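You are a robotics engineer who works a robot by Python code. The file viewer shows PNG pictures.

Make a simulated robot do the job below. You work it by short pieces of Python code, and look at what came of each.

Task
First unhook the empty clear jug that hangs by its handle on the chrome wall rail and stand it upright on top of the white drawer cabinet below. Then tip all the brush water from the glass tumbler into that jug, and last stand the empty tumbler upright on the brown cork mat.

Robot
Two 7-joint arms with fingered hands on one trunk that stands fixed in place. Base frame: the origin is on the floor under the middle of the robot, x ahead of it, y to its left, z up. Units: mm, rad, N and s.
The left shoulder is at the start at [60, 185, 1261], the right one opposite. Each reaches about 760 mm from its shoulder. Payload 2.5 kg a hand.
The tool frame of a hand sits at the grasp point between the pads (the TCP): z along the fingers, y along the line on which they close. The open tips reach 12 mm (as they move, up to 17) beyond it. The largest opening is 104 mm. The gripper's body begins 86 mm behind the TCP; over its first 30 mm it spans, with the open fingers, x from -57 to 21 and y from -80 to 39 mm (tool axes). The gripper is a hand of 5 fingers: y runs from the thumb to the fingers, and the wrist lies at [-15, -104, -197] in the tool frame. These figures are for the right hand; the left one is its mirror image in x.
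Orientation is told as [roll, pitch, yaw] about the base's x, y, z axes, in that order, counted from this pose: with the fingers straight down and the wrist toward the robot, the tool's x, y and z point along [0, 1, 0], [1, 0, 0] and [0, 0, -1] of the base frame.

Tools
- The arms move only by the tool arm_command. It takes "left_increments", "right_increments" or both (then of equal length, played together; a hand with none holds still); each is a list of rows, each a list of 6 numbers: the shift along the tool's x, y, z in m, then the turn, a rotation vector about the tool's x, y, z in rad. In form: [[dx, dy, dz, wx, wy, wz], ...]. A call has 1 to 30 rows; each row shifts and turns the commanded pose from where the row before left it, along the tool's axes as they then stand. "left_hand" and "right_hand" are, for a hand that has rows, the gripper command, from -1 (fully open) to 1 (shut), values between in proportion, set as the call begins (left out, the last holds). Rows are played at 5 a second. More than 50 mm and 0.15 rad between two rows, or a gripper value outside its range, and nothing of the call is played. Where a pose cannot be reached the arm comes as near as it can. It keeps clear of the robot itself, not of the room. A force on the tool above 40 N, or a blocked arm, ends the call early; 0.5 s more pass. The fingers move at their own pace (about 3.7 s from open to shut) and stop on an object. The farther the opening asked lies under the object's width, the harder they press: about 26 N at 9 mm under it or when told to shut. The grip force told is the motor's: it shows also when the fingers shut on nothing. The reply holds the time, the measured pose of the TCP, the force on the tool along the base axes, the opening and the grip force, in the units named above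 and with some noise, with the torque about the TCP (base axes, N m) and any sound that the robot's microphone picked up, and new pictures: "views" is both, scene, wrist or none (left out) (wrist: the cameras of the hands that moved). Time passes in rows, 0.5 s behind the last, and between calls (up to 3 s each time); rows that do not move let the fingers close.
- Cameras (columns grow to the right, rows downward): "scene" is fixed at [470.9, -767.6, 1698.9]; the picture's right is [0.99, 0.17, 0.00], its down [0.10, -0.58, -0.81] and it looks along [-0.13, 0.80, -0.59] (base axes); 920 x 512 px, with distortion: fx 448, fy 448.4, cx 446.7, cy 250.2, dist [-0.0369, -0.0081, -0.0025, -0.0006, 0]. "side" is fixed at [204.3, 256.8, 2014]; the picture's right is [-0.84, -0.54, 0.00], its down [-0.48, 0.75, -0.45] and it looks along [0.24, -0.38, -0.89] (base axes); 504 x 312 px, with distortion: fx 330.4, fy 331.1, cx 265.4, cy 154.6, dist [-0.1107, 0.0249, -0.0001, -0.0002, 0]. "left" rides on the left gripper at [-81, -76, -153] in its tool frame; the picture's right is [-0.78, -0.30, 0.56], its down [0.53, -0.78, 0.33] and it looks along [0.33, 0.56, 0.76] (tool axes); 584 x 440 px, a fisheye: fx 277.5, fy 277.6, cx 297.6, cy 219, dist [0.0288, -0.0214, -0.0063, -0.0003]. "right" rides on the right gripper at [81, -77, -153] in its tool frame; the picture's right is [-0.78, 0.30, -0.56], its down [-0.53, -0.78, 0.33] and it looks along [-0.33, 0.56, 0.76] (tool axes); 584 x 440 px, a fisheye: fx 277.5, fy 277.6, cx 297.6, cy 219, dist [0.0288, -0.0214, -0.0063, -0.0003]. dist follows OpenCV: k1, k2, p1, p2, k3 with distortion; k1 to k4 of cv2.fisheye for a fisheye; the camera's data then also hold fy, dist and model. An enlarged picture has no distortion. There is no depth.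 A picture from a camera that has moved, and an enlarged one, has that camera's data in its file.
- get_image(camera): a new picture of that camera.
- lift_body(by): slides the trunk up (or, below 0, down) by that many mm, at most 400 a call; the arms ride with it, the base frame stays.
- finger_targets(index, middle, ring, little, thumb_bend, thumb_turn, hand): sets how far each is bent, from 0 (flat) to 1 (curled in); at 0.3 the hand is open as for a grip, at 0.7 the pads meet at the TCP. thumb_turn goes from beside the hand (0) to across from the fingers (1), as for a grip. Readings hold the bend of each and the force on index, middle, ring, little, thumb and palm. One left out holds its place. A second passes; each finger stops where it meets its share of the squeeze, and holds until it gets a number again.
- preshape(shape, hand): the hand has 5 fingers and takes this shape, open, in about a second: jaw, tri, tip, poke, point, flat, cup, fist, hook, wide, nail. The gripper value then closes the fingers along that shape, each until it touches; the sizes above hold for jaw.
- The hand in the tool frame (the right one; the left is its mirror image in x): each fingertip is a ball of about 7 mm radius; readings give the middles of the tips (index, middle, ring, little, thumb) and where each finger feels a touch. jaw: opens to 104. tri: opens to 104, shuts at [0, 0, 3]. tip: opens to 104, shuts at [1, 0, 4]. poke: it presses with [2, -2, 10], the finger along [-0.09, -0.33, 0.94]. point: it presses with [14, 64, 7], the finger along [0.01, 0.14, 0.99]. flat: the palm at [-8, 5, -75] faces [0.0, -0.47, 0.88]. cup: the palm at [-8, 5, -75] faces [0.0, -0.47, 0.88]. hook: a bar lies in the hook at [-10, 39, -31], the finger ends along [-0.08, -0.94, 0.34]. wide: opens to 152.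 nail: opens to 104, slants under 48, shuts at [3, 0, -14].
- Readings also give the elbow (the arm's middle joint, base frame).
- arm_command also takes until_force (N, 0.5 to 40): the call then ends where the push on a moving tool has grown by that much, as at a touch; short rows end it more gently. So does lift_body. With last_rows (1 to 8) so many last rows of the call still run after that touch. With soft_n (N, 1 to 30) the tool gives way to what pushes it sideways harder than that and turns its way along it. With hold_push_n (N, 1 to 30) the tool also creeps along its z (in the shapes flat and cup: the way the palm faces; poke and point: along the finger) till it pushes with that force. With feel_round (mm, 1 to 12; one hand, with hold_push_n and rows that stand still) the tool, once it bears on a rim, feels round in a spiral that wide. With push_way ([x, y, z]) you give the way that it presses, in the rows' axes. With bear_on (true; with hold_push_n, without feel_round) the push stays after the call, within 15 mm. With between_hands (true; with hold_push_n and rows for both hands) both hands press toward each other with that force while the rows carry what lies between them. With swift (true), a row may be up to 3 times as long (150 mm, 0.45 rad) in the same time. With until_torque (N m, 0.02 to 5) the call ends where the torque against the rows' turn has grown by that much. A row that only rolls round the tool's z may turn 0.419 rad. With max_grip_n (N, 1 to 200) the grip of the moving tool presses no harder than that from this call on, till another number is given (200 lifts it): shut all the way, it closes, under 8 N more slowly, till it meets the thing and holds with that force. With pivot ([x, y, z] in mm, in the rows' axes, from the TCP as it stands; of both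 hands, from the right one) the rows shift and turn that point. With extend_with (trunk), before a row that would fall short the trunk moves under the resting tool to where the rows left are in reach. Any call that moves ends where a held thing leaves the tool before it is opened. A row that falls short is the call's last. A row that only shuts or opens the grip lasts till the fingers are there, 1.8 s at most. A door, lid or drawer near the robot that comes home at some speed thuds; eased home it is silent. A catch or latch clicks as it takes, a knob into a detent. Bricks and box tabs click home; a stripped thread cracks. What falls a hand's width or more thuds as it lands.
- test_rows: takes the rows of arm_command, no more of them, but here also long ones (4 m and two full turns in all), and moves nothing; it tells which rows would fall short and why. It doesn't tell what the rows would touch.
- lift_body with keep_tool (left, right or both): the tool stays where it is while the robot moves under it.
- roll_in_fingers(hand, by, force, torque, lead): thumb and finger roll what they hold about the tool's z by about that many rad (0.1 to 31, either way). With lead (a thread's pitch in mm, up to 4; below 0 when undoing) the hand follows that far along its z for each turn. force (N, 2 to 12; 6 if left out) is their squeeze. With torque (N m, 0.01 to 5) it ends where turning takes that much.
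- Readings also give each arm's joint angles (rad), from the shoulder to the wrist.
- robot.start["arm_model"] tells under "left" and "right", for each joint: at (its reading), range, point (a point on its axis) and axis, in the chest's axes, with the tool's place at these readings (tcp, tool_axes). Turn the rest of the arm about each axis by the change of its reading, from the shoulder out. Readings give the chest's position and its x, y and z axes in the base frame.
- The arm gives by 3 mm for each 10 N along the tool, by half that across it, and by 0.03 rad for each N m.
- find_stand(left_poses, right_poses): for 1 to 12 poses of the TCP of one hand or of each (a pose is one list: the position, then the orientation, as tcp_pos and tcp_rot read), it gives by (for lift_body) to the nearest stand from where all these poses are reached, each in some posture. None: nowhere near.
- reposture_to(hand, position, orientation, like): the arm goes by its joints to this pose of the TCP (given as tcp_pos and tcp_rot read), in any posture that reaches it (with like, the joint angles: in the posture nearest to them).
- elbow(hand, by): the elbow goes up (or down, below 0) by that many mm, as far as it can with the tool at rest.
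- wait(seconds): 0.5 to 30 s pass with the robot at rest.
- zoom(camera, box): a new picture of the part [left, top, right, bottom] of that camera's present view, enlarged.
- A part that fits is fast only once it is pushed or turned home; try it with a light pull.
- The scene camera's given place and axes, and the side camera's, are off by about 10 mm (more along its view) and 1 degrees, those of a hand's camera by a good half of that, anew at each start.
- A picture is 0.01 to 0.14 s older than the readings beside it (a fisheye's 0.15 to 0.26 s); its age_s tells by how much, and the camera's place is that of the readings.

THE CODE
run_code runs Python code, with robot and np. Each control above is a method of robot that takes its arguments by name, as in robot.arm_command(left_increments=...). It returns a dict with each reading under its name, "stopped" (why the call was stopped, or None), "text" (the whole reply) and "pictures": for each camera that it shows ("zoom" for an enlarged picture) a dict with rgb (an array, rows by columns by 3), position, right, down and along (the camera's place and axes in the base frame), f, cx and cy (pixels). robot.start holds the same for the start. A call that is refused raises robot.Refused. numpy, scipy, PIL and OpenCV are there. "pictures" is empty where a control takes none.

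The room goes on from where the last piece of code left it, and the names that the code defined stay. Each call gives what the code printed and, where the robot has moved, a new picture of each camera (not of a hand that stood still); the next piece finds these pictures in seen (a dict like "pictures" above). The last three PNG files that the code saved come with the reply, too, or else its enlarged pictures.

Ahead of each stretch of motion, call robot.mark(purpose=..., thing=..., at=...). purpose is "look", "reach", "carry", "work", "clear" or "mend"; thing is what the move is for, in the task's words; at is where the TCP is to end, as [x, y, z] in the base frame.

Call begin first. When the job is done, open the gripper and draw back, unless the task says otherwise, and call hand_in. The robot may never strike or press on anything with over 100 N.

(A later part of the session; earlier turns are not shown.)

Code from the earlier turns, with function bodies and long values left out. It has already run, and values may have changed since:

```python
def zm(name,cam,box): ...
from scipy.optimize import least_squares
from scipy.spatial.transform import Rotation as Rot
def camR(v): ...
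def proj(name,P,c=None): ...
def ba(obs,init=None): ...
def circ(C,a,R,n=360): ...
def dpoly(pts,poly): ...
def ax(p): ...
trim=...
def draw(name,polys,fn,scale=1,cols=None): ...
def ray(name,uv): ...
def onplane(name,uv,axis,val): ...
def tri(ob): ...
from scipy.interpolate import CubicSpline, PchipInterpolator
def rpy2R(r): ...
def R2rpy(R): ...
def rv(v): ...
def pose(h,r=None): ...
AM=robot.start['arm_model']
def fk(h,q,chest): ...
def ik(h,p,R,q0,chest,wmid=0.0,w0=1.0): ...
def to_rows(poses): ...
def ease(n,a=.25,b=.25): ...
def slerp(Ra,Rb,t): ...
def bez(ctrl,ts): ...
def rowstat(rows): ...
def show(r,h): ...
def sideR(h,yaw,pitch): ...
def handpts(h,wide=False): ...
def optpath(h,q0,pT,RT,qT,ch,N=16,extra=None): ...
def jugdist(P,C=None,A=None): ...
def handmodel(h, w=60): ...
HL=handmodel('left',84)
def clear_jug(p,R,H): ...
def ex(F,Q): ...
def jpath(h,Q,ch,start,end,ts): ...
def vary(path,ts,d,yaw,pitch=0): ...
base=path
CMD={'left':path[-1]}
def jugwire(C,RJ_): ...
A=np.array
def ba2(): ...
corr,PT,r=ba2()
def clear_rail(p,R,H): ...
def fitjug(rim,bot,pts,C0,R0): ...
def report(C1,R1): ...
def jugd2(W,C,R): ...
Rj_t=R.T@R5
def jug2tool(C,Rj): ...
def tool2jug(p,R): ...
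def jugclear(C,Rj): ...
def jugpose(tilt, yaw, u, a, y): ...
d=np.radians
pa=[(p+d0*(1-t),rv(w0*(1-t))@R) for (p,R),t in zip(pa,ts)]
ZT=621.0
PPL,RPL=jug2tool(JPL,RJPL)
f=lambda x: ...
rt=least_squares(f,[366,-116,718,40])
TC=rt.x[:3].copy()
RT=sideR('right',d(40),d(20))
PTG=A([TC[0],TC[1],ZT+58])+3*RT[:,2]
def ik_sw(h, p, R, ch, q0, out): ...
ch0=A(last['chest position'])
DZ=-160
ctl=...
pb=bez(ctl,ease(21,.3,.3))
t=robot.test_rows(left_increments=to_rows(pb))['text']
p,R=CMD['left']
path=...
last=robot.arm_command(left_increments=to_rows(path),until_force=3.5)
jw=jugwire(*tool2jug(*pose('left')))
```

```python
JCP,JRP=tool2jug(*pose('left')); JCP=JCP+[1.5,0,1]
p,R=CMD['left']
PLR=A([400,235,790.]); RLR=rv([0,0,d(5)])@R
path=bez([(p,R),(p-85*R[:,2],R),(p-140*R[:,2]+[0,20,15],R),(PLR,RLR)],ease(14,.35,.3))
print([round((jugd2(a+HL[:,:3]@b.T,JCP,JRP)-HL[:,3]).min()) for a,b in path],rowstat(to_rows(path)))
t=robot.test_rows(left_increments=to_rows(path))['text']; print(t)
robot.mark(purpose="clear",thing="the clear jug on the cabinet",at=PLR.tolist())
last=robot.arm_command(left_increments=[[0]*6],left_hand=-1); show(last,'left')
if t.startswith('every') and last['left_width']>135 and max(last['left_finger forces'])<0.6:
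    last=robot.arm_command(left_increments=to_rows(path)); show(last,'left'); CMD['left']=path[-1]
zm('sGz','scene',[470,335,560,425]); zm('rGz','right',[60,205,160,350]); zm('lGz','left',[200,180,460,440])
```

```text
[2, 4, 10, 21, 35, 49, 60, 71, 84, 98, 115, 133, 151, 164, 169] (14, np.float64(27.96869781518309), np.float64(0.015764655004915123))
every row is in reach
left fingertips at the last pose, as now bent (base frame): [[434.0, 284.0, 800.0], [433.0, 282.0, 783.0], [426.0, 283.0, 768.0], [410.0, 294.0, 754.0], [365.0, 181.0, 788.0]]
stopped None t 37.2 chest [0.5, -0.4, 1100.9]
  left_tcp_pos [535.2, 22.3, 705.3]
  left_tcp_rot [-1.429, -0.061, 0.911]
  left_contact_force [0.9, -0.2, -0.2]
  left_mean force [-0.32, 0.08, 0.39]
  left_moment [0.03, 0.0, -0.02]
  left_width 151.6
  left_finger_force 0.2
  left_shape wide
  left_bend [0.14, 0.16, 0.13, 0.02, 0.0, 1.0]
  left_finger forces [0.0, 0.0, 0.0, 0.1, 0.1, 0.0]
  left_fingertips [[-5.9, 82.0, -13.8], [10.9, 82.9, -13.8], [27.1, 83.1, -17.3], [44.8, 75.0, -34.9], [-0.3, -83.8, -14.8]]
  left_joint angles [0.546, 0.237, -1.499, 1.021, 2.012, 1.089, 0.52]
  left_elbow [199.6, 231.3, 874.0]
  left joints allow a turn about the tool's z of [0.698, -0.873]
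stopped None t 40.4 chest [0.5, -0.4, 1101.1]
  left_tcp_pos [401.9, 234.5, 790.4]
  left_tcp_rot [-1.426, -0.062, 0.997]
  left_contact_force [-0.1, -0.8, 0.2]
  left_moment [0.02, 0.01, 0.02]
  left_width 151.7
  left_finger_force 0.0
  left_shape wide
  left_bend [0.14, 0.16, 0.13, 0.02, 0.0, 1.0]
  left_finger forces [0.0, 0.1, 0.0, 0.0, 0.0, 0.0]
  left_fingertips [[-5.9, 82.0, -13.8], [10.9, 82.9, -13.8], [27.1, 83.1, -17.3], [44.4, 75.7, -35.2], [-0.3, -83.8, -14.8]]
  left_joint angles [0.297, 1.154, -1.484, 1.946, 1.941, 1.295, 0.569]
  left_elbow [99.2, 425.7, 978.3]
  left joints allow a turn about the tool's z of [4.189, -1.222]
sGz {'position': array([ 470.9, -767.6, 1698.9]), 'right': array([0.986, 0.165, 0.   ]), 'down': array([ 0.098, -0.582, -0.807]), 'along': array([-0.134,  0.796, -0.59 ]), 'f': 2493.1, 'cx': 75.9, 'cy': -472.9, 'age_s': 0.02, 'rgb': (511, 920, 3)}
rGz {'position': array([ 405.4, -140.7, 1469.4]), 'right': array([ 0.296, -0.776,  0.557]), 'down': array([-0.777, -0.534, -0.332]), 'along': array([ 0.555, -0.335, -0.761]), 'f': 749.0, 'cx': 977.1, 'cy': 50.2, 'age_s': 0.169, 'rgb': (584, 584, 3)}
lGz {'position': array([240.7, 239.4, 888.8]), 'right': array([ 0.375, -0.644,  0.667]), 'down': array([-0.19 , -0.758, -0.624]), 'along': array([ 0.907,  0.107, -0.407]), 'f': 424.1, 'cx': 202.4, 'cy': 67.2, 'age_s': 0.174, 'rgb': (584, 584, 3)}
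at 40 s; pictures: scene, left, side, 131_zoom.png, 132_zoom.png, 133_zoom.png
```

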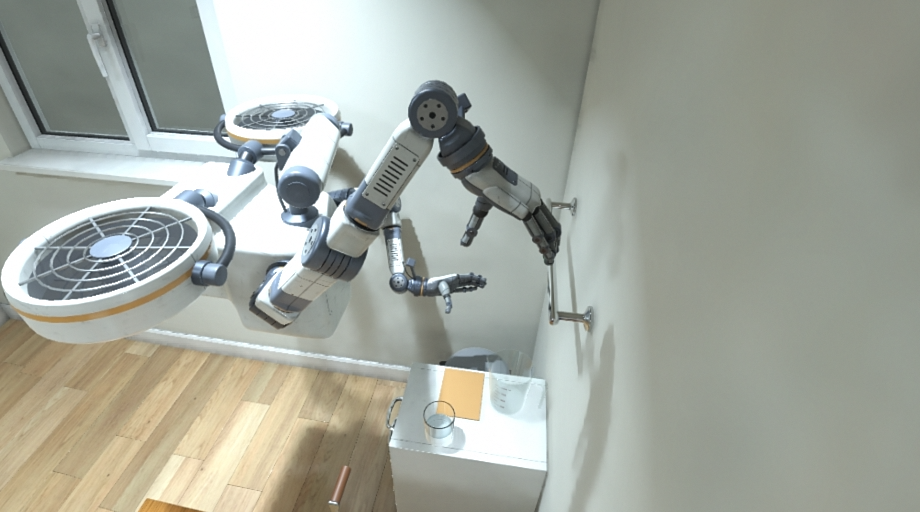

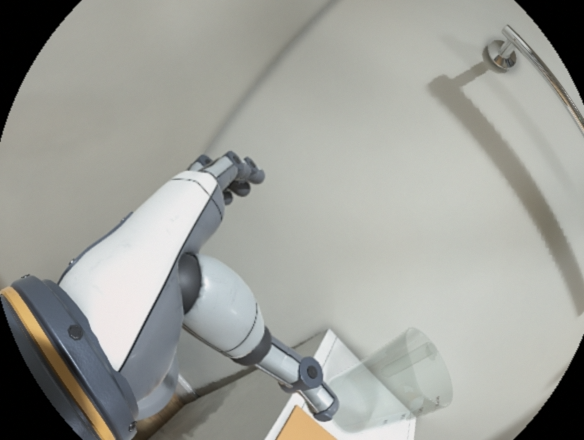

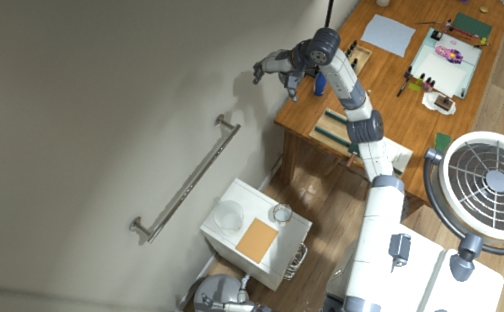

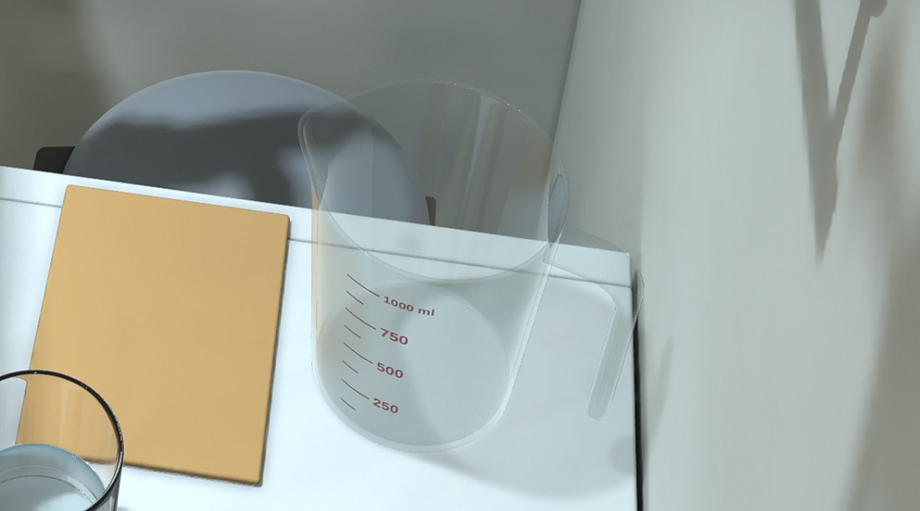

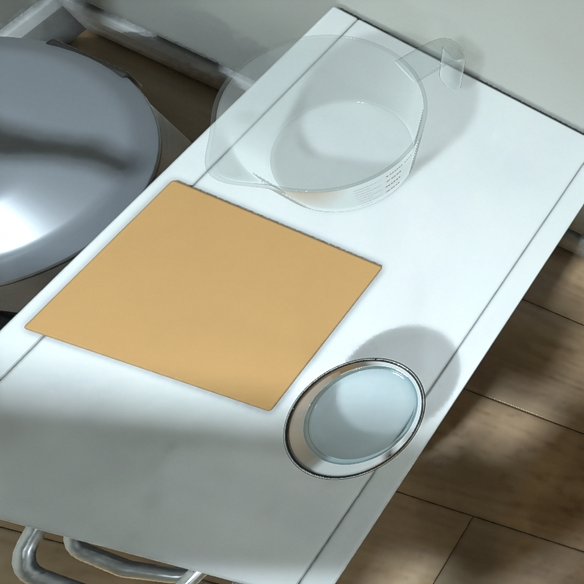

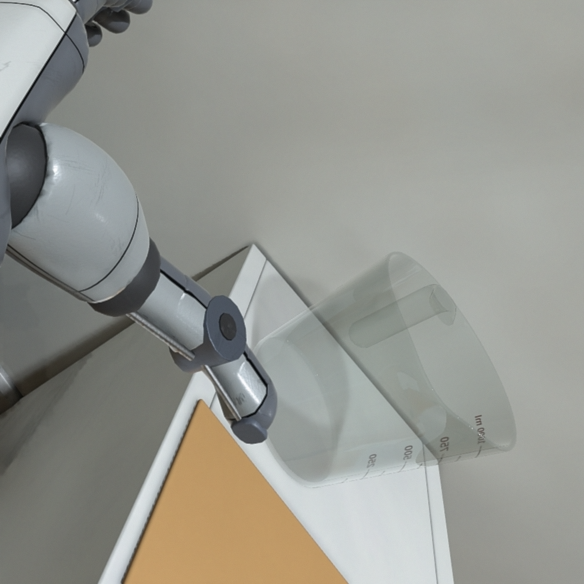

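```python
rimP={'sGz':[(435,81),(380,88),(500,100),(550,140),(568,195),(548,248),(500,276),(450,282),(390,268),(345,235)],
'rGz':[(330,35),(385,48),(420,85),(424,125),(400,165),(350,188),(260,55),(225,85)],
'lGz':[(397,252),(430,272),(470,325),(502,388),(516,435),(388,275)]}
f=lambda x: np.concatenate([dpoly(p,proj(n,circ(x[:3],A([0,0,1.]),x[3]))) for n,p in rimP.items()])
r=least_squares(f,np.r_[JCP,59]); print('jug',r.x,r.fun.round(1)); JCP=r.x[:3].copy()
trim['rGz']=[(285,437),(425,400),(381,358),(330,478),(310,385),(400,449)]
f=lambda x: np.concatenate([dpoly(p,proj(n,circ(x[:3],np.array([0,0,1.]),x[3]))) for n,p in trim.items()])
rt=least_squares(f,[366,-116,718,40]); print('tumbler',rt.x,rt.fun.round(1)); TC=rt.x[:3].copy()
def jac(h,q,ch):
    m=AM[h]; R=np.eye(3); t=np.zeros(3); P=[];Ax=[]
    for i in range(7):
        p=A(m['point'][i]); a=A(m['axis'][i]); a=a/np.linalg.norm(a); P.append(R@p+t+ch); Ax.append(R@a)
        Ri=rv(a*(q[i]-m['at'][i])); t=R@(p-Ri@p)+t; R=R@Ri
    pt=R@A(m['tcp'])+t+ch; Rt=R@A(m['tool_axes']).T; P=A(P);Ax=A(Ax)
    return pt,Rt,np.vstack([np.cross(Ax,pt-P).T/1000,Ax.T*.3]),P
def track(h,path,q,ch,sub=4):
    rg=A(AM[h]['range']); q=A(q,float); out=[q.copy()]
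    for a,b in zip(path[:-1],path[1:]):
        for s in range(1,sub+1):
            p=a[0]+(b[0]-a[0])*s/sub; R=slerp(a[1],b[1],s/sub)
            for it in range(3):
                pt,Rt,J,_=jac(h,q,ch); e=np.r_[(p-pt)/1000,.3*Rot.from_matrix(R@Rt.T).as_rotvec()]
                q=np.clip(q+J.T@np.linalg.solve(J@J.T+1e-4*np.eye(6),e),rg[:,0],rg[:,1])
        out.append(q.copy())
    return A(out)
print(track('left',vary(base,ease(30,.2,.25),[-15,10,0],-.2,-.12),robot.start['left_joint angles'],ch0)[-1],[0.494,0.548,-1.525,1.325,1.52,1.625,0.716])
print(track('left',pa,[0.677,-0.169,-1.33,0.59,1.78,1.777,0.599],ch0)[-1],[0.668,0.593,-1.316,2.169,2.079,1.597,-0.161])
print(track('left',pb,[0.668,0.593,-1.316,2.169,2.079,1.597,-0.161],ch0)[-1],[0.564,0.326,-1.489,1.22,2.08,1.119,0.398])
ch=A(last['chest position'])
print(track('left',path,[0.546,0.237,-1.499,1.021,2.012,1.089,0.52],ch)[-1],last['left_joint angles'])
show(last,'right')
print(tri({'s_cab':(44,433),'r_cab':(514,519)}),tri({'s0':(335,502),'d_cab':(423,83)}))
zm('dGz','side',[290,60,440,210]); zm('rHz','right',[130,290,330,440])
```

```text
jug [535.872  17.712 765.677  58.915] [-0.3 -1.  -0.7  1.5  0.8  1.2 -0.6 -1.  -0.9 -2.5 -2.9 -3.4 -4.2  0.2  5.6  4.8 -4.3 -1.2  7.6  4.8  2.5 -0.4 -2.6  2.5]
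tumbler [ 368.213 -119.323  712.217   39.613] [ 0.7 -1.2  1.6  0.4 -0.7  0.8 -0.7  1.5 -1.2  0.4 -0.3 -0.2  0.8 -0.1  0.4 -0.4  1.5 -2.2 -4.3  3.7 -2.5 -0.6]
[ 0.454  0.544 -1.455  1.317  1.476  1.583  0.723] [0.494, 0.548, -1.525, 1.325, 1.52, 1.625, 0.716]
[ 0.66   0.591 -1.306  2.165  2.076  1.588 -0.165] [0.668, 0.593, -1.316, 2.169, 2.079, 1.597, -0.161]
[ 0.558  0.328 -1.477  1.225  2.079  1.116  0.386] [0.564, 0.326, -1.489, 1.22, 2.08, 1.119, 0.398]
[ 0.334  1.151 -1.533  1.935  1.94   1.315  0.584] [0.297, 1.154, -1.484, 1.946, 1.941, 1.295, 0.569]
stopped None t 40.4 chest [0.5, -0.4, 1101.1]
  right_tcp_pos [482.9, -222.7, 1317.9]
  right_tcp_rot [-0.001, 0.0, -0.001]
  right_contact_force [-0.3, -0.5, 0.0]
  right_moment [-0.05, -0.02, 0.01]
  right_width 103.6
  right_finger_force 0.1
  right_shape jaw
  right_bend [0.3, 0.3, 0.3, 0.3, 0.3, 0.97]
  right_finger forces [0.0, 0.0, 0.0, 0.0, 0.0, 0.0]
  right_fingertips [[6.2, 58.0, 3.0], [-11.3, 59.4, 3.9], [-28.3, 59.4, -0.8], [-42.7, 57.5, -18.9], [0.7, -58.7, 2.4]]
  right_joint angles [2.407, 0.332, -1.241, 0.497, -1.834, 1.913, -2.991]
  right_elbow [231.3, -254.8, 1303.5]
  left joints allow a turn about the tool's z of [4.189, -1.222]
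(array([ 231.318, -362.657,  862.184]), {'s_cab': [-0.7, -0.2], 'r_cab': [0.2, -0.5]}) (array([ 232.208, -430.574,  868.839]), {'s0': [-1.6, 0.1], 'd_cab': [-1.1, -0.2]})
dGz {'position': array([ 204.3,  256.8, 2014. ]), 'right': array([-0.845, -0.536,  0.   ]), 'down': array([-0.478,  0.754, -0.449]), 'along': array([ 0.241, -0.38 , -0.893]), 'f': 664.2, 'cx': 44.3, 'cy': 197.5, 'age_s': 0.033, 'rgb': (313, 504, 3)}
rHz {'position': array([ 405.4, -140.7, 1469.4]), 'right': array([ 0.296, -0.776,  0.557]), 'down': array([-0.777, -0.534, -0.332]), 'along': array([ 0.555, -0.335, -0.761]), 'f': 537.3, 'cx': 503.7, 'cy': -110.6, 'age_s': 0.169, 'rgb': (584, 584, 3)}
at 40 s; pictures: 135_zoom.png, 136_zoom.png
```

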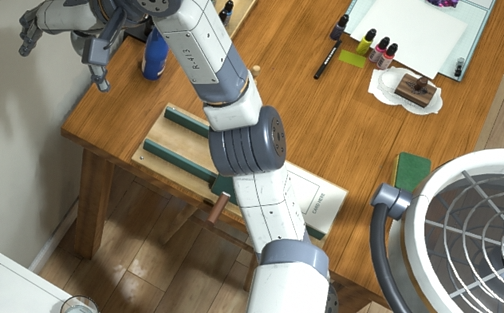

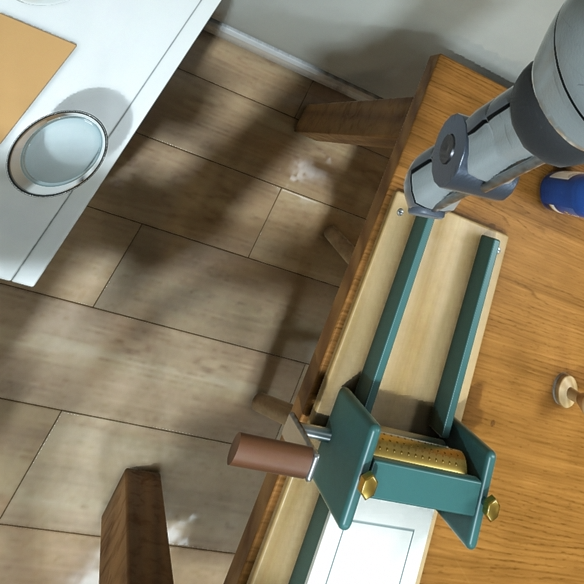

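```python
print(tri({'rHz':(143,470),'r_cab':(452,567)}),onplane('rHz',(143,470),2,0))
HR=handmodel('right',60)
CR=A([[232,y,865] for y in np.linspace(-362,-440,5)]+[[x,-460,z] for x in(180,240,300) for z in(800,880)]+[[x,-452,745] for x in np.linspace(-150,620,12)],float)
def armclear(pts):
    S_,E,W=pts[1],pts[3],pts[5]
    L=np.vstack([S_+np.outer(np.linspace(.4,.85,3),E-S_),E[None],E+np.outer(np.linspace(.2,1,5),W-E)]); rr=A([45]*3+[60]+[45]*5)
    return np.linalg.norm(L[:,None]-CR,axis=2).min(1)-rr-10
ZT=620.5
RT=sideR('right',d(40),d(20)); PTG=A([TC[0],TC[1],ZT+58])+3*RT[:,2]
PTP=PTG-75*RT[:,2]+[0,0,22]
qR=A(last['right_joint angles'])
qT,E,W=ik_sw('right',PTP,RT,ch,A([-.6,.7,-.5,2,1.6,.7,.2]),d(40)); print(qT,E,W)
def exR(F,Q):
    o=[]
    for (p,R,pts),q in zip(F[1:],Q[1:]):
        Wd=p+HR[:,:3]@R.T
        o+=[[max(0,(Wd[:,0]+HR[:,3]).max()-(555 if p[2]>1280 else 525))],np.maximum(0,60-armclear(pts)),[100*max(0,.55-q[5])],[100*max(0,q[5]-1.95)]]
    return np.concatenate(o)
Q=optpath('right',qR,PTP,RT,qT,ch,N=14,extra=exR)
for q in Q:
    p,R,pts=fk('right',q,ch); print(q.round(2),p.round(),pts[3].round(),pts[5].round(),armclear(pts).min().round(),R[:,2].round(2))
ts=ease(30,.18,.22)
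pathR=jpath('right',Q,ch,pose('right'),(PTP,RT),ts); print(rowstat(to_rows(pathR)),np.linalg.norm(A(to_rows(pathR))[:,3:],axis=1).sum(),Rot.from_matrix(RT@pose('right')[1].T).magnitude())
QT=track('right',pathR,qR,ch)
for q in QT[::2]: pts=fk('right',q,ch)[2]; print(q.round(2),pts[3].round(),armclear(pts).min().round())
print(robot.test_rows(right_increments=to_rows(pathR))['text'])
```

```text
(array([ -27.971, -488.664,  148.942]), {'rHz': [1.0, -0.6], 'r_cab': [-0.8, 0.4]}) [ -78.327 -526.258    0.   ]
[-0.728  0.596 -0.394  1.972  1.475  0.592  0.26 ] [ -77.33  -330.603  918.855] [ 103.794 -205.434  778.408]
[ 2.41  0.33 -1.24  0.5  -1.83  1.91 -2.99] [ 483. -223. 1317.] [ 231. -256. 1299.] [ 378. -238. 1514.] 309.0 [ 0.  0. -1.]
[ 2.36  0.53 -1.34  0.71 -1.4   1.97 -2.6 ] [ 451. -200. 1287.] [ 228. -305. 1277.] [ 385. -282. 1485.] 294.0 [-0.19  0.35 -0.92]
[ 2.27  0.7  -1.41  0.89 -0.99  1.96 -2.23] [ 416. -180. 1259.] [ 225. -345. 1245.] [ 402. -318. 1435.] 277.0 [-0.41  0.62 -0.67]
[ 2.13  0.85 -1.44  1.07 -0.63  1.94 -1.9 ] [ 381. -163. 1235.] [ 223. -375. 1205.] [ 426. -339. 1365.] 259.0 [-0.59  0.75 -0.29]
[ 1.92  0.98 -1.44  1.27 -0.3   1.87 -1.64] [ 349. -149. 1216.] [ 217. -398. 1161.] [ 444. -343. 1277.] 218.0 [-0.65  0.75  0.14]
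[ 1.66  1.08 -1.42  1.5   0.    1.77 -1.44] [ 325. -139. 1198.] [ 205. -414. 1117.] [ 443. -328. 1177.] 172.0 [-0.53  0.65  0.54]
[ 1.36  1.15 -1.38  1.73  0.26  1.67 -1.31] [ 309. -132. 1181.] [ 187. -424. 1077.] [ 416. -299. 1077.] 131.0 [-0.24  0.51  0.82]
[ 1.03  1.19 -1.34  1.96  0.48  1.58 -1.21] [ 301. -127. 1159.] [ 164. -429. 1044.] [ 360. -264.  993.] 98.0 [0.13 0.39 0.91]
[ 0.69  1.2  -1.3   2.16  0.66  1.53 -1.13] [ 298. -125. 1128.] [ 139. -430. 1015.] [ 286. -231.  932.] 57.0 [0.5  0.31 0.81]
[ 0.33  1.15 -1.24  2.28  0.81  1.52 -1.01] [ 300. -127. 1082.] [ 108. -424.  981.] [ 210. -202.  891.] 59.0 [0.78 0.28 0.56]
[ 0.02  1.07 -1.17  2.3   0.93  1.51 -0.82] [ 305. -131. 1023.] [  72. -413.  955.] [ 155. -183.  865.] 70.0 [0.91 0.29 0.29]
[-0.21  0.99 -1.08  2.26  1.09  1.47 -0.58] [ 311. -137.  955.] [  36. -401.  940.] [ 119. -173.  846.] 97.0 [0.94 0.33 0.04]
[-0.37  0.93 -0.97  2.19  1.28  1.36 -0.3 ] [ 315. -144.  881.] [   8. -392.  934.] [ 100. -173.  826.] 123.0 [ 0.9   0.41 -0.15]
[-0.46  0.89 -0.87  2.1   1.48  1.18 -0.02] [ 317. -153.  803.] [  -9. -386.  933.] [  96. -185.  804.] 129.0 [ 0.82  0.51 -0.28]
[-0.49  0.86 -0.78  1.97  1.68  0.93  0.26] [ 316. -163.  726.] [ -14. -382.  930.] [ 103. -205.  779.] 128.0 [ 0.72  0.6  -0.34]
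(30, np.float64(41.301784455974435), np.float64(0.2931699217459865)) 6.533867295303786 1.468549784658665
[ 2.41  0.33 -1.24  0.5  -1.83  1.91 -2.99] [ 231. -256. 1299.] 309.0
[ 2.38  0.38 -1.19  0.55 -1.78  1.96 -2.88] [ 233. -268. 1293.] 304.0
[ 2.28  0.52 -1.12  0.72 -1.54  2.01 -2.54] [ 240. -304. 1265.] 288.0
[ 2.15  0.71 -1.19  0.92 -1.06  2.01 -2.11] [ 238. -347. 1226.] 268.0
[ 1.94  0.86 -1.19  1.12 -0.64  1.97 -1.73] [ 235. -379. 1176.] 237.0
[ 1.69  1.   -1.22  1.36 -0.25  1.85 -1.47] [ 220. -403. 1127.] 184.0
[ 1.45  1.11 -1.31  1.61  0.11  1.71 -1.33] [ 197. -419. 1090.] 144.0
[ 1.23  1.18 -1.43  1.87  0.41  1.63 -1.27] [ 176. -428. 1063.] 116.0
[ 1.03  1.21 -1.57  2.1   0.65  1.59 -1.22] [ 158. -431. 1043.] 76.0
[ 0.83  1.18 -1.72  2.26  0.84  1.64 -1.16] [ 148. -427. 1016.] 56.0
[ 0.66  1.1  -1.84  2.3   1.02  1.75 -1.02] [ 142. -417.  987.] 51.0
[ 0.54  1.02 -1.92  2.26  1.24  1.84 -0.75] [ 135. -406.  963.] 39.0
[ 0.47  0.99 -1.95  2.19  1.52  1.85 -0.37] [ 129. -400.  951.] 36.0
[ 0.44  0.98 -1.96  2.09  1.79  1.72  0.03] [ 125. -400.  949.] 37.0
[ 0.44  0.99 -1.95  2.01  1.95  1.56  0.32] [ 124. -401.  950.] 37.0
[ 0.44  0.99 -1.95  1.97  2.    1.48  0.43] [ 124. -401.  950.] 37.0
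every row is in reach
right fingertips at the last pose, as now bent (base frame): [[357.0, -203.0, 729.0], [354.0, -207.0, 713.0], [347.0, -213.0, 698.0], [328.0, -227.0, 690.0], [280.0, -116.0, 724.0]]
at 40 s; pictures: scene, side
```

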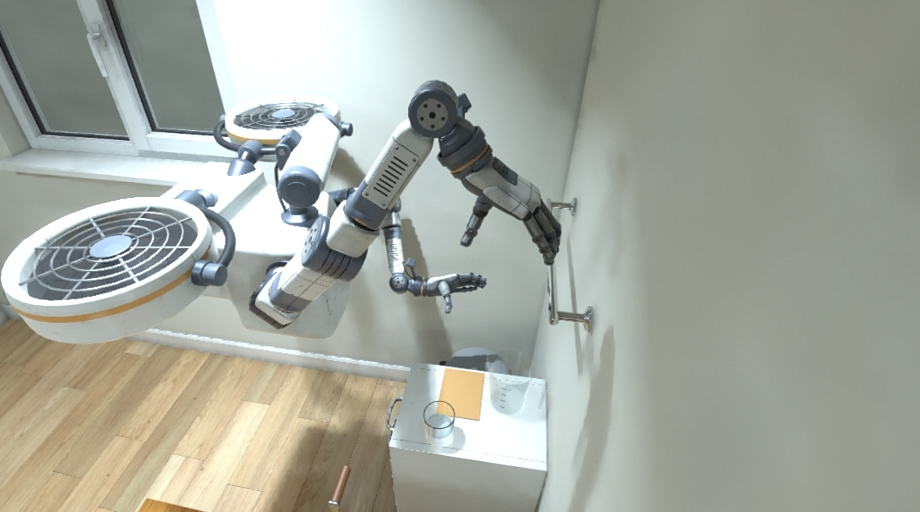

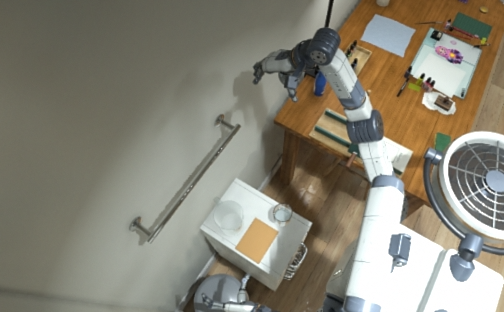

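```python
HO=handmodel('left',62); HG=handmodel('left',45)
JRP=rv([0,0,d(-20)])
def tumbd(W,C=None,Ax=A([0,0,1.])):
    C=TC if C is None else C; q=W-C; a=q@Ax; rr=np.linalg.norm(q-np.outer(a,Ax),axis=1)
    dr=rr-(39.7+np.clip(a,-92,0)*4/92); da=np.maximum(a,-92-a)
    return np.where((dr<0)&(da<0),np.maximum(dr,da),np.hypot(np.maximum(dr,0),np.maximum(da,0)))
def hclear(p,R,H):
    W=p+H[:,:3]@R.T
    return round((jugd2(W,JCP,JRP)-H[:,3]).min()),round((tumbd(W)-H[:,3]).min()),round((W[:,2]-H[:,3]).min()-626)
YG=d(-68); PH=d(18)
RTG=sideR('left',YG,PH); PTG=A([TC[0],TC[1],ZT+60])+6*RTG[:,2]
PTP=PTG-62*RTG[:,2]+[0,0,4]
c=CMD['left']
p1=bez([c,(A([365,150,775.]),slerp(c[1],RTG,.45)),(PTG-140*RTG[:,2]+[10,0,10],slerp(c[1],RTG,.95)),(PTP,RTG)],ease(15,.3,.35))
p2=bez([(PTP,RTG),(PTG,RTG)],ease(7,.3,.5))
print(rowstat(to_rows(p1)),[hclear(*x,HL if i<6 else HO) for i,x in enumerate(p1)]); print([hclear(*x,HO) for x in p2])
# tumbler frame: origin rim centre, z up, x = pouring direction
def mkgrasp(p,R,C,Ax=A([0,0,1.])):
    dv=R@A([0,-.8,.6]); dv-=Ax*(dv@Ax); dv/=np.linalg.norm(dv); Rt=np.c_[dv,np.cross(Ax,dv),Ax]
    return R.T@(C-p),R.T@Rt
Ct_t,Rt_t=mkgrasp(PTG,RTG,TC)
def t2tool(C,Rt): R=Rt@Rt_t.T; return C-R@Ct_t,R
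def tool2t(p,R): return p+R@Ct_t,R@Rt_t
TS=A([[(39.7+h*4/92)*np.cos(a),(39.7+h*4/92)*np.sin(a),h] for h in np.linspace(-92,0,16) for a in d(np.arange(0,360,15))])
def tclear(p,R):
    C,Rt=tool2t(p,R); W=C+TS@Rt.T; return round(jugd2(W,JCP,JRP).min())
PD=d(-85)
def pourpose(th,back,up,pd=None):
    pd=PD if pd is None else pd
    Rt=rv([0,0,pd])@rv([0,d(th),0]); lip=JCP+A([-back*np.cos(PD),-back*np.sin(PD),up]); return t2tool(lip-Rt@A([39.7,0,0]),Rt)
UP=PchipInterpolator([35,45,55,65,75,90,105,125],[58,48,38,30,24,20,19,19]); BK=PchipInterpolator([35,45,55,90,125],[32,27,23,18,12])
for th in(35,45,55,65,75,90,105,120): x=pourpose(th,BK(th),UP(th)); print(th,x[0].round(),tclear(*x),hclear(*x,HG)[0],(x[0]+x[1]@A([15,-104,-197])).round())
E=pourpose(35,BK(35),UP(35)); Rup=pourpose(0,0,0)[1]
p3=bez([(PTG,RTG),(PTG+[0,0,110],RTG),(A([400,-10,875.]),slerp(RTG,Rup,.6)),(A([470,75,860.]),Rup),E],ease(22,.3,.3))
print(rowstat(to_rows(p3)),[(tclear(*x),hclear(*x,HG)[0]) for x in p3])
p4=[pourpose(th,BK(th),UP(th)) for th in np.linspace(35,120,8)]
Rm=sideR('left',d(-42),PH); PM=t2tool(A([405,16,626+92.]),Rm@Rt_t)[0]
p5=bez([p4[-1],(p4[-1][0]+[0,20,40],pourpose(60,0,0)[1]),(A([400,45,860.]),pourpose(10,0,0)[1]),(PM+[-10,0,120],Rm),(PM+[0,0,15],Rm)],ease(22,.25,.3))
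print(rowstat(to_rows(p5)),[(tclear(*x),hclear(*x,HG)[0]) for x in p5])
q=A(last['left_joint angles'])
for nm,pp in zip('12345',[p1,p2,p3,p4,p5]):
    QQ=track('left',pp,q,ch); q=QQ[-1]; print(nm,QQ[len(QQ)//2].round(2),q.round(2),fk('left',q,ch)[2][3].round())
allp=p1[::3]+[p2[-1]]+p3[2::4]+p4[1:]+p5[2::4]; print(len(allp)); print(robot.test_rows(left_increments=to_rows(allp))['text'])
```

```text
(15, np.float64(31.664044865309172), np.float64(0.07355428554039374)) [(173, 255, 115), (172, 252, 114), (171, 243, 112), (169, 228, 109), (168, 210, 105), (159, 189, 99), (112, 161, 90), (88, 137, 82), (69, 114, 73), (60, 92, 64), (63, 73, 55), (69, 57, 47), (75, 45, 39), (79, 38, 33), (80, 33, 30), (80, 31, 29)]
[(80, 31, 29), (80, 28, 27), (80, 23, 23), (80, 18, 18), (80, 15, 14), (82, 11, 9), (83, 9, 7), (83, 9, 6)]
35 [533.  99. 817.] 15 19 [318.  75. 871.]
45 [534.  94. 816.] 15 13 [319.  61. 868.]
55 [534.  89. 814.] 14 7 [320.  48. 863.]
65 [535.  85. 814.] 14 4 [321.  35. 858.]
75 [535.  80. 816.] 15 4 [323.  23. 854.]
90 [536.  69. 822.] 20 9 [324.   4. 849.]
105 [537.  57. 829.] 19 17 [326. -14. 842.]
120 [538.  42. 833.] 19 25 [327. -31. 833.]
(22, np.float64(23.961846388526972), np.float64(0.0846834583621008)) [(122, 89), (122, 89), (121, 89), (119, 87), (115, 83), (108, 77), (99, 69), (89, 63), (76, 54), (62, 50), (48, 43), (34, 40), (23, 42), (21, 48), (20, 54), (17, 61), (13, 60), (8, 51), (9, 42), (13, 33), (14, 26), (15, 21), (15, 19)]
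(22, np.float64(17.640550208304713), np.float64(0.20518876196065042)) [(19, 25), (21, 26), (26, 27), (33, 30), (44, 34), (48, 38), (44, 42), (37, 45), (29, 49), (21, 56), (15, 62), (10, 66), (10, 55), (15, 45), (21, 37), (26, 28), (29, 24), (30, 20), (29, 22), (29, 23), (30, 24), (30, 24), (30, 24)]
1 [ 0.33  0.88 -1.61  1.93  1.85  1.05  0.29] [ 0.38  0.5  -1.64  1.65  1.94  0.91  0.15] [150. 297. 872.]
2 [ 0.39  0.35 -1.63  1.47  1.95  0.89  0.17] [ 0.39  0.27 -1.62  1.37  1.95  0.88  0.19] [162. 237. 856.]
3 [ 0.45  0.55 -1.41  2.11  2.37  1.31 -0.36] [ 0.65  0.55 -1.34  1.79  2.5   1.45 -0.73] [210. 309. 913.]
4 [ 0.81  0.33 -1.58  1.58  2.41  1.68 -1.42] [ 0.91  0.14 -1.76  1.37  2.4   1.74 -1.93] [272. 204. 933.]
5 [ 0.5   0.49 -1.4   2.08  2.37  1.64 -0.71] [ 0.32  0.47 -1.51  1.59  2.08  1.23  0.15] [141. 289. 864.]
26
every row is in reach
left fingertips at the last pose, as now bent (base frame): [[456.0, 80.0, 711.0], [453.0, 84.0, 694.0], [446.0, 90.0, 680.0], [425.0, 100.0, 669.0], [343.0, -42.0, 706.0]]
at 40 s; pictures: scene, side
```

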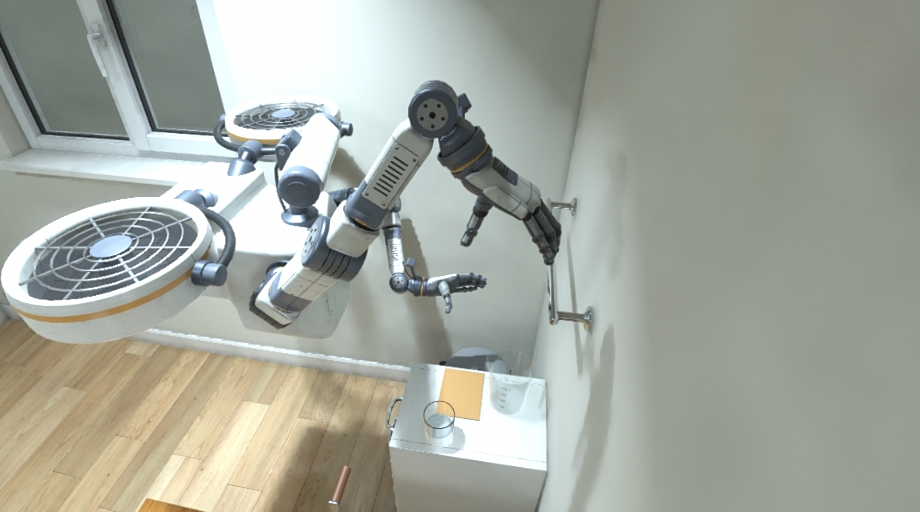

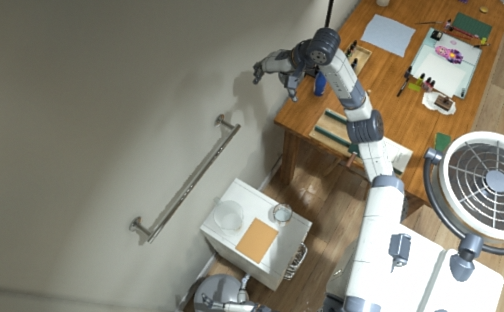

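```python
PH=d(20); RTG=sideR('left',YG,PH); PTG=A([TC[0],TC[1],ZT+61])+3*RTG[:,2]
PTP=PTG-60*RTG[:,2]+[0,0,0]
p1=bez([c,(A([368,150,775.]),slerp(c[1],RTG,.45)),(PTG-135*RTG[:,2]+[10,0,0],slerp(c[1],RTG,.95)),(PTP,RTG)],ease(15,.3,.35))
print(rowstat(to_rows(p1)),[hclear(*x,HL if i<9 else HO) for i,x in enumerate(p1)],hclear(PTG,RTG,HO))
robot.mark(purpose="reach",thing="the glass tumbler with the brush water",at=PTG.round().tolist())
last=robot.arm_command(left_increments=to_rows(p1),left_hand=-0.42); show(last,'left'); CMD['left']=p1[-1]
p,R=pose('left'); print(p-PTP,Rot.from_matrix(R@RTG.T).as_rotvec())
def tumwire(C,Rt=np.eye(3)):
    t=np.linspace(0,2*np.pi,73)
    return [C+np.c_[r*np.cos(t),r*np.sin(t),0*t+h]@Rt.T for r,h in((39.7,0),(35,-91.5))]
zm('sHz','scene',[385,360,485,460]); zm('lHz','left',[200,150,460,410]); zm('rIz','right',[50,265,150,365])
for n,fn,s in(('sHz','a.png',1),('lHz','b.png',1.5),('rIz','c.png',1)): draw(n,tumwire(TC)+[t[None] for t in p+A(last['left_fingertips'])@R.T],fn,s)
```

```text
(15, np.float64(32.016288176837286), np.float64(0.07458761887195653)) [(173, 255, 115), (172, 252, 114), (170, 243, 113), (168, 228, 110), (166, 209, 105), (157, 188, 99), (128, 167, 92), (99, 146, 84), (75, 127, 76), (59, 90, 63), (62, 71, 54), (69, 56, 45), (75, 45, 38), (79, 38, 33), (80, 33, 30), (80, 31, 29)] (83, 9, 9)
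stopped None t 43.6 chest [0.5, -0.4, 1100.7]
  left_tcp_pos [349.0, -70.5, 702.3]
  left_tcp_rot [-1.227, 0.005, 0.389]
  left_contact_force [-0.1, -0.1, -0.5]
  left_moment [0.03, -0.01, -0.02]
  left_width 107.6
  left_finger_force 0.2
  left_shape wide
  left_bend [0.29, 0.29, 0.29, 0.3, 0.36, 0.97]
  left_finger forces [0.1, 0.0, 0.0, 0.0, 0.1, 0.1]
  left_fingertips [[-6.3, 60.1, 2.0], [10.8, 61.0, 3.0], [27.2, 61.4, -1.2], [42.1, 57.0, -19.8], [0.7, -62.0, 0.4]]
  left_joint angles [0.405, 0.499, -1.663, 1.676, 2.023, 0.939, 0.087]
  left_elbow [154.8, 294.0, 877.8]
  left joints allow a turn about the tool's z of [6.283, -0.698]
[ 0.852 -0.84   1.305] [-0.007  0.003  0.005]
sHz {'position': array([ 470.9, -767.6, 1698.9]), 'right': array([0.986, 0.165, 0.   ]), 'down': array([ 0.098, -0.582, -0.807]), 'along': array([-0.134,  0.796, -0.59 ]), 'f': 2239.8, 'cx': 518.8, 'cy': -550.7, 'age_s': 0.022, 'rgb': (511, 920, 3)}
lHz {'position': array([235.6,   6.9, 831.4]), 'right': array([ 0.029, -0.839,  0.544]), 'down': array([-0.673, -0.418, -0.61 ]), 'along': array([ 0.739, -0.348, -0.576]), 'f': 466.7, 'cx': 204.3, 'cy': 135.4, 'age_s': 0.176, 'rgb': (584, 584, 3)}
rIz {'position': array([ 405.3, -140.7, 1469.4]), 'right': array([ 0.296, -0.776,  0.557]), 'down': array([-0.777, -0.534, -0.332]), 'along': array([ 0.555, -0.335, -0.761]), 'f': 670.9, 'cx': 979.5, 'cy': -58.6, 'age_s': 0.171, 'rgb': (584, 584, 3)}
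at 44 s; pictures: scene, left, side, a.png, b.png, c.png
```

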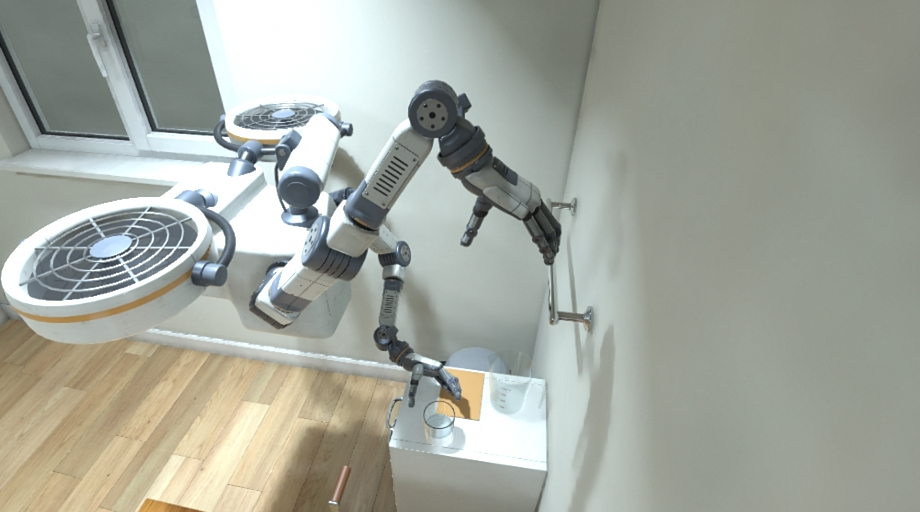

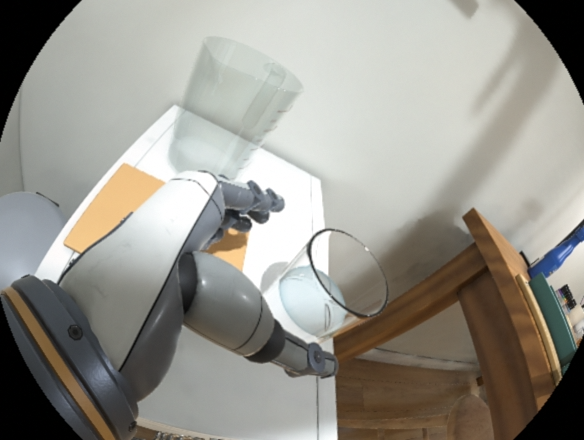

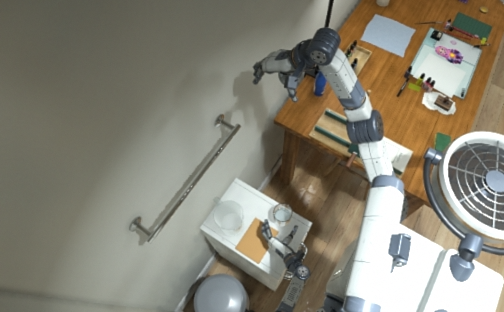

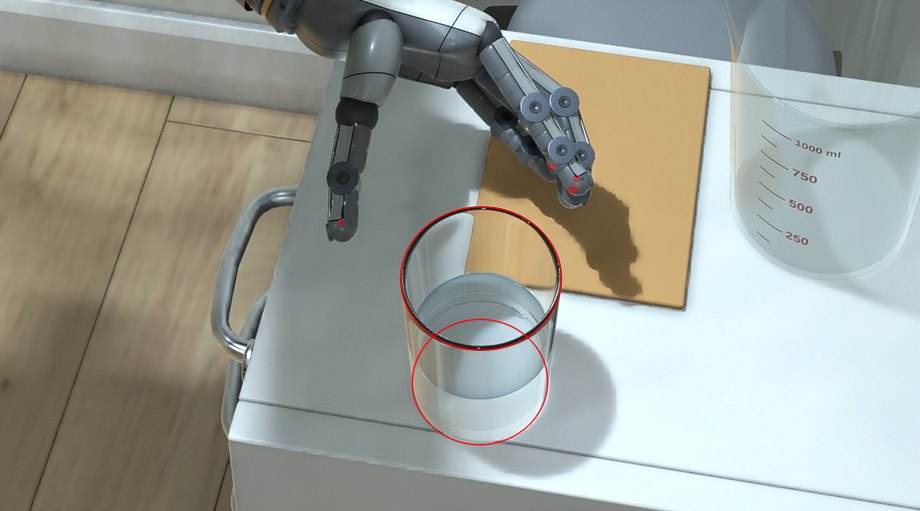

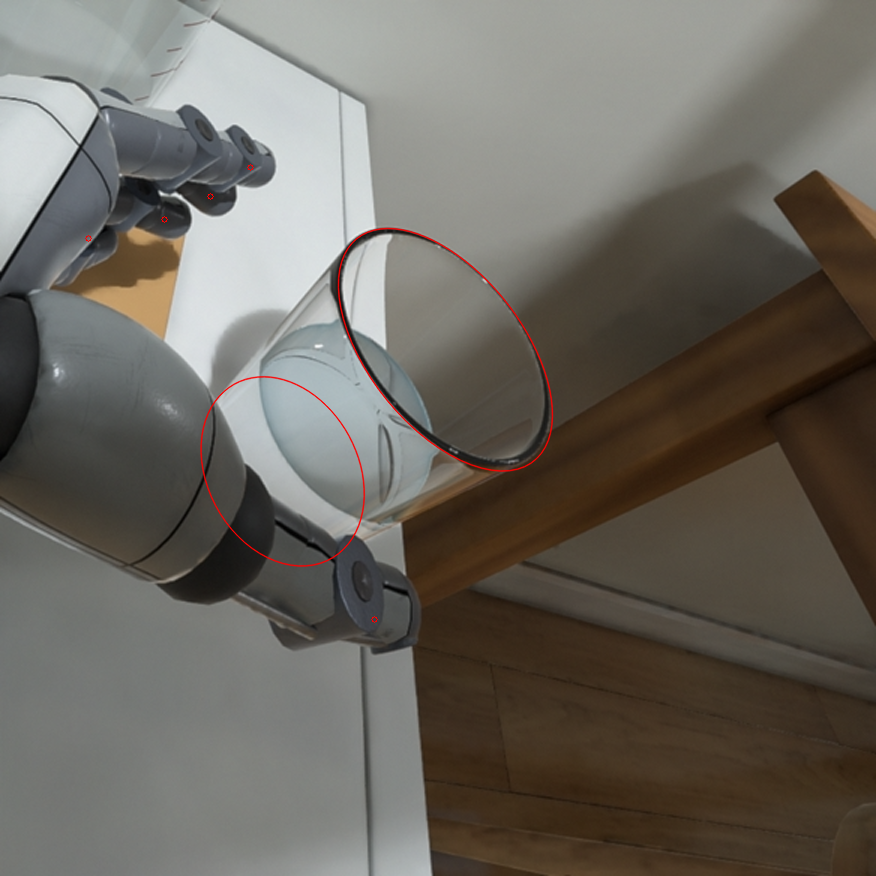

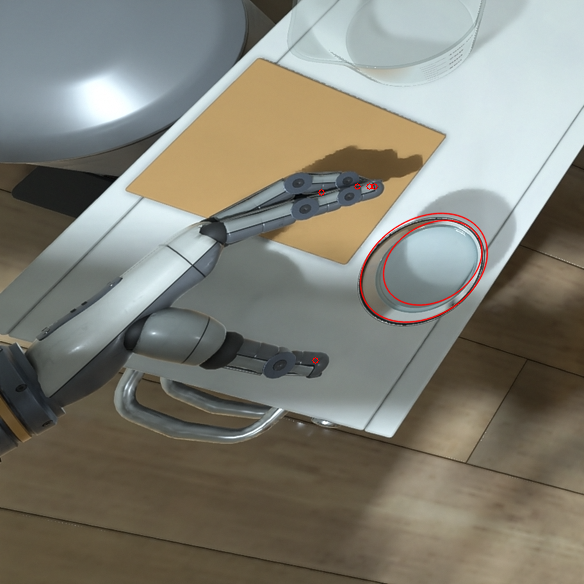

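```python
zm('lIz','left',[160,25,320,185])
p2=bez([CMD['left'],(PTG+[-1,0.5,-0.5],RTG)],ease(7,.3,.5))
last=robot.arm_command(left_increments=to_rows(p2)); show(last,'left'); CMD['left']=p2[-1]
if not last['stopped'] and max(last['left_finger forces'])<0.6:
    last=robot.arm_command(left_increments=[[0]*6]*2,left_hand=1,max_grip_n=18); show(last,'left')
zm('sJz','scene',[395,375,480,460]); zm('lJz','left',[200,150,460,410])
draw('lIz',jugwire(JCP,JRP),'a.png',1.5)
for n,fn,s in(('sJz','b.png',1),('lJz','c.png',1.5)): draw(n,tumwire(TC),fn,s)
```

```text
lIz {'position': array([235.6,   6.9, 831.4]), 'right': array([ 0.029, -0.839,  0.544]), 'down': array([-0.673, -0.418, -0.61 ]), 'along': array([ 0.739, -0.348, -0.576]), 'f': 724.1, 'cx': 495.8, 'cy': 673.0, 'age_s': 0.176, 'rgb': (584, 584, 3)}
stopped None t 45.3 chest [0.5, -0.4, 1100.7]
  left_tcp_pos [371.1, -122.6, 680.3]
  left_tcp_rot [-1.227, 0.005, 0.391]
  left_contact_force [0.7, -0.1, -0.3]
  left_moment [-0.03, -0.01, 0.01]
  left_width 107.6
  left_finger_force 0.1
  left_shape wide
  left_bend [0.29, 0.29, 0.29, 0.29, 0.36, 0.97]
  left_finger forces [0.0, 0.0, 0.0, 0.0, 0.0, 0.0]
  left_fingertips [[-6.3, 60.1, 2.0], [10.8, 61.0, 3.0], [27.2, 61.4, -1.2], [43.1, 58.1, -19.6], [-0.2, -62.2, -0.3]]
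  left_joint angles [0.408, 0.284, -1.63, 1.419, 2.025, 0.89, 0.115]
  left_elbow [161.7, 244.0, 857.7]
  left joints allow a turn about the tool's z of [6.283, -0.698]
stopped None t 47.8 chest [0.5, -0.4, 1100.8]
  left_tcp_pos [370.9, -122.9, 680.6]
  left_tcp_rot [-1.222, 0.004, 0.388]
  left_contact_force [0.9, 1.1, -0.4]
  left_mean force [0.23, -0.03, 0.07]
  left_moment [0.06, -0.07, -0.05]
  left_width 69.4
  left_finger_force 18.1
  left_shape wide
  left_bend [0.45, 0.44, 0.45, 0.38, 0.42, 0.99]
  left_finger forces [10.3, 5.4, 2.5, 0.0, 17.7, 0.1]
  left_fingertips [[-6.4, 39.6, 4.5], [11.4, 41.0, 4.4], [28.0, 40.9, -0.4], [42.9, 48.8, -15.4], [-0.1, -42.9, 3.3]]
  left_touch [[-6.6, 35.9, -1.3], [11.1, 36.2, 2.8], [26.9, 35.3, 1.0], None, [0.6, -40.2, -1.3]]
  left_joint angles [0.408, 0.284, -1.632, 1.421, 2.025, 0.89, 0.112]
  left_elbow [161.7, 244.0, 857.7]
  left joints allow a turn about the tool's z of [6.283, -0.698]
sJz {'position': array([ 470.9, -767.6, 1698.9]), 'right': array([0.986, 0.165, 0.   ]), 'down': array([ 0.098, -0.582, -0.807]), 'along': array([-0.134,  0.796, -0.59 ]), 'f': 2632.8, 'cx': 514.2, 'cy': -736.5, 'age_s': 0.036, 'rgb': (511, 920, 3)}
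lJz {'position': array([255.1, -43.7, 809.8]), 'right': array([ 0.028, -0.841,  0.541]), 'down': array([-0.67 , -0.417, -0.613]), 'along': array([ 0.741, -0.345, -0.575]), 'f': 466.7, 'cx': 204.3, 'cy': 135.4, 'age_s': 0.157, 'rgb': (584, 584, 3)}
at 48 s; pictures: scene, left, side, a.png, b.png, c.png
```

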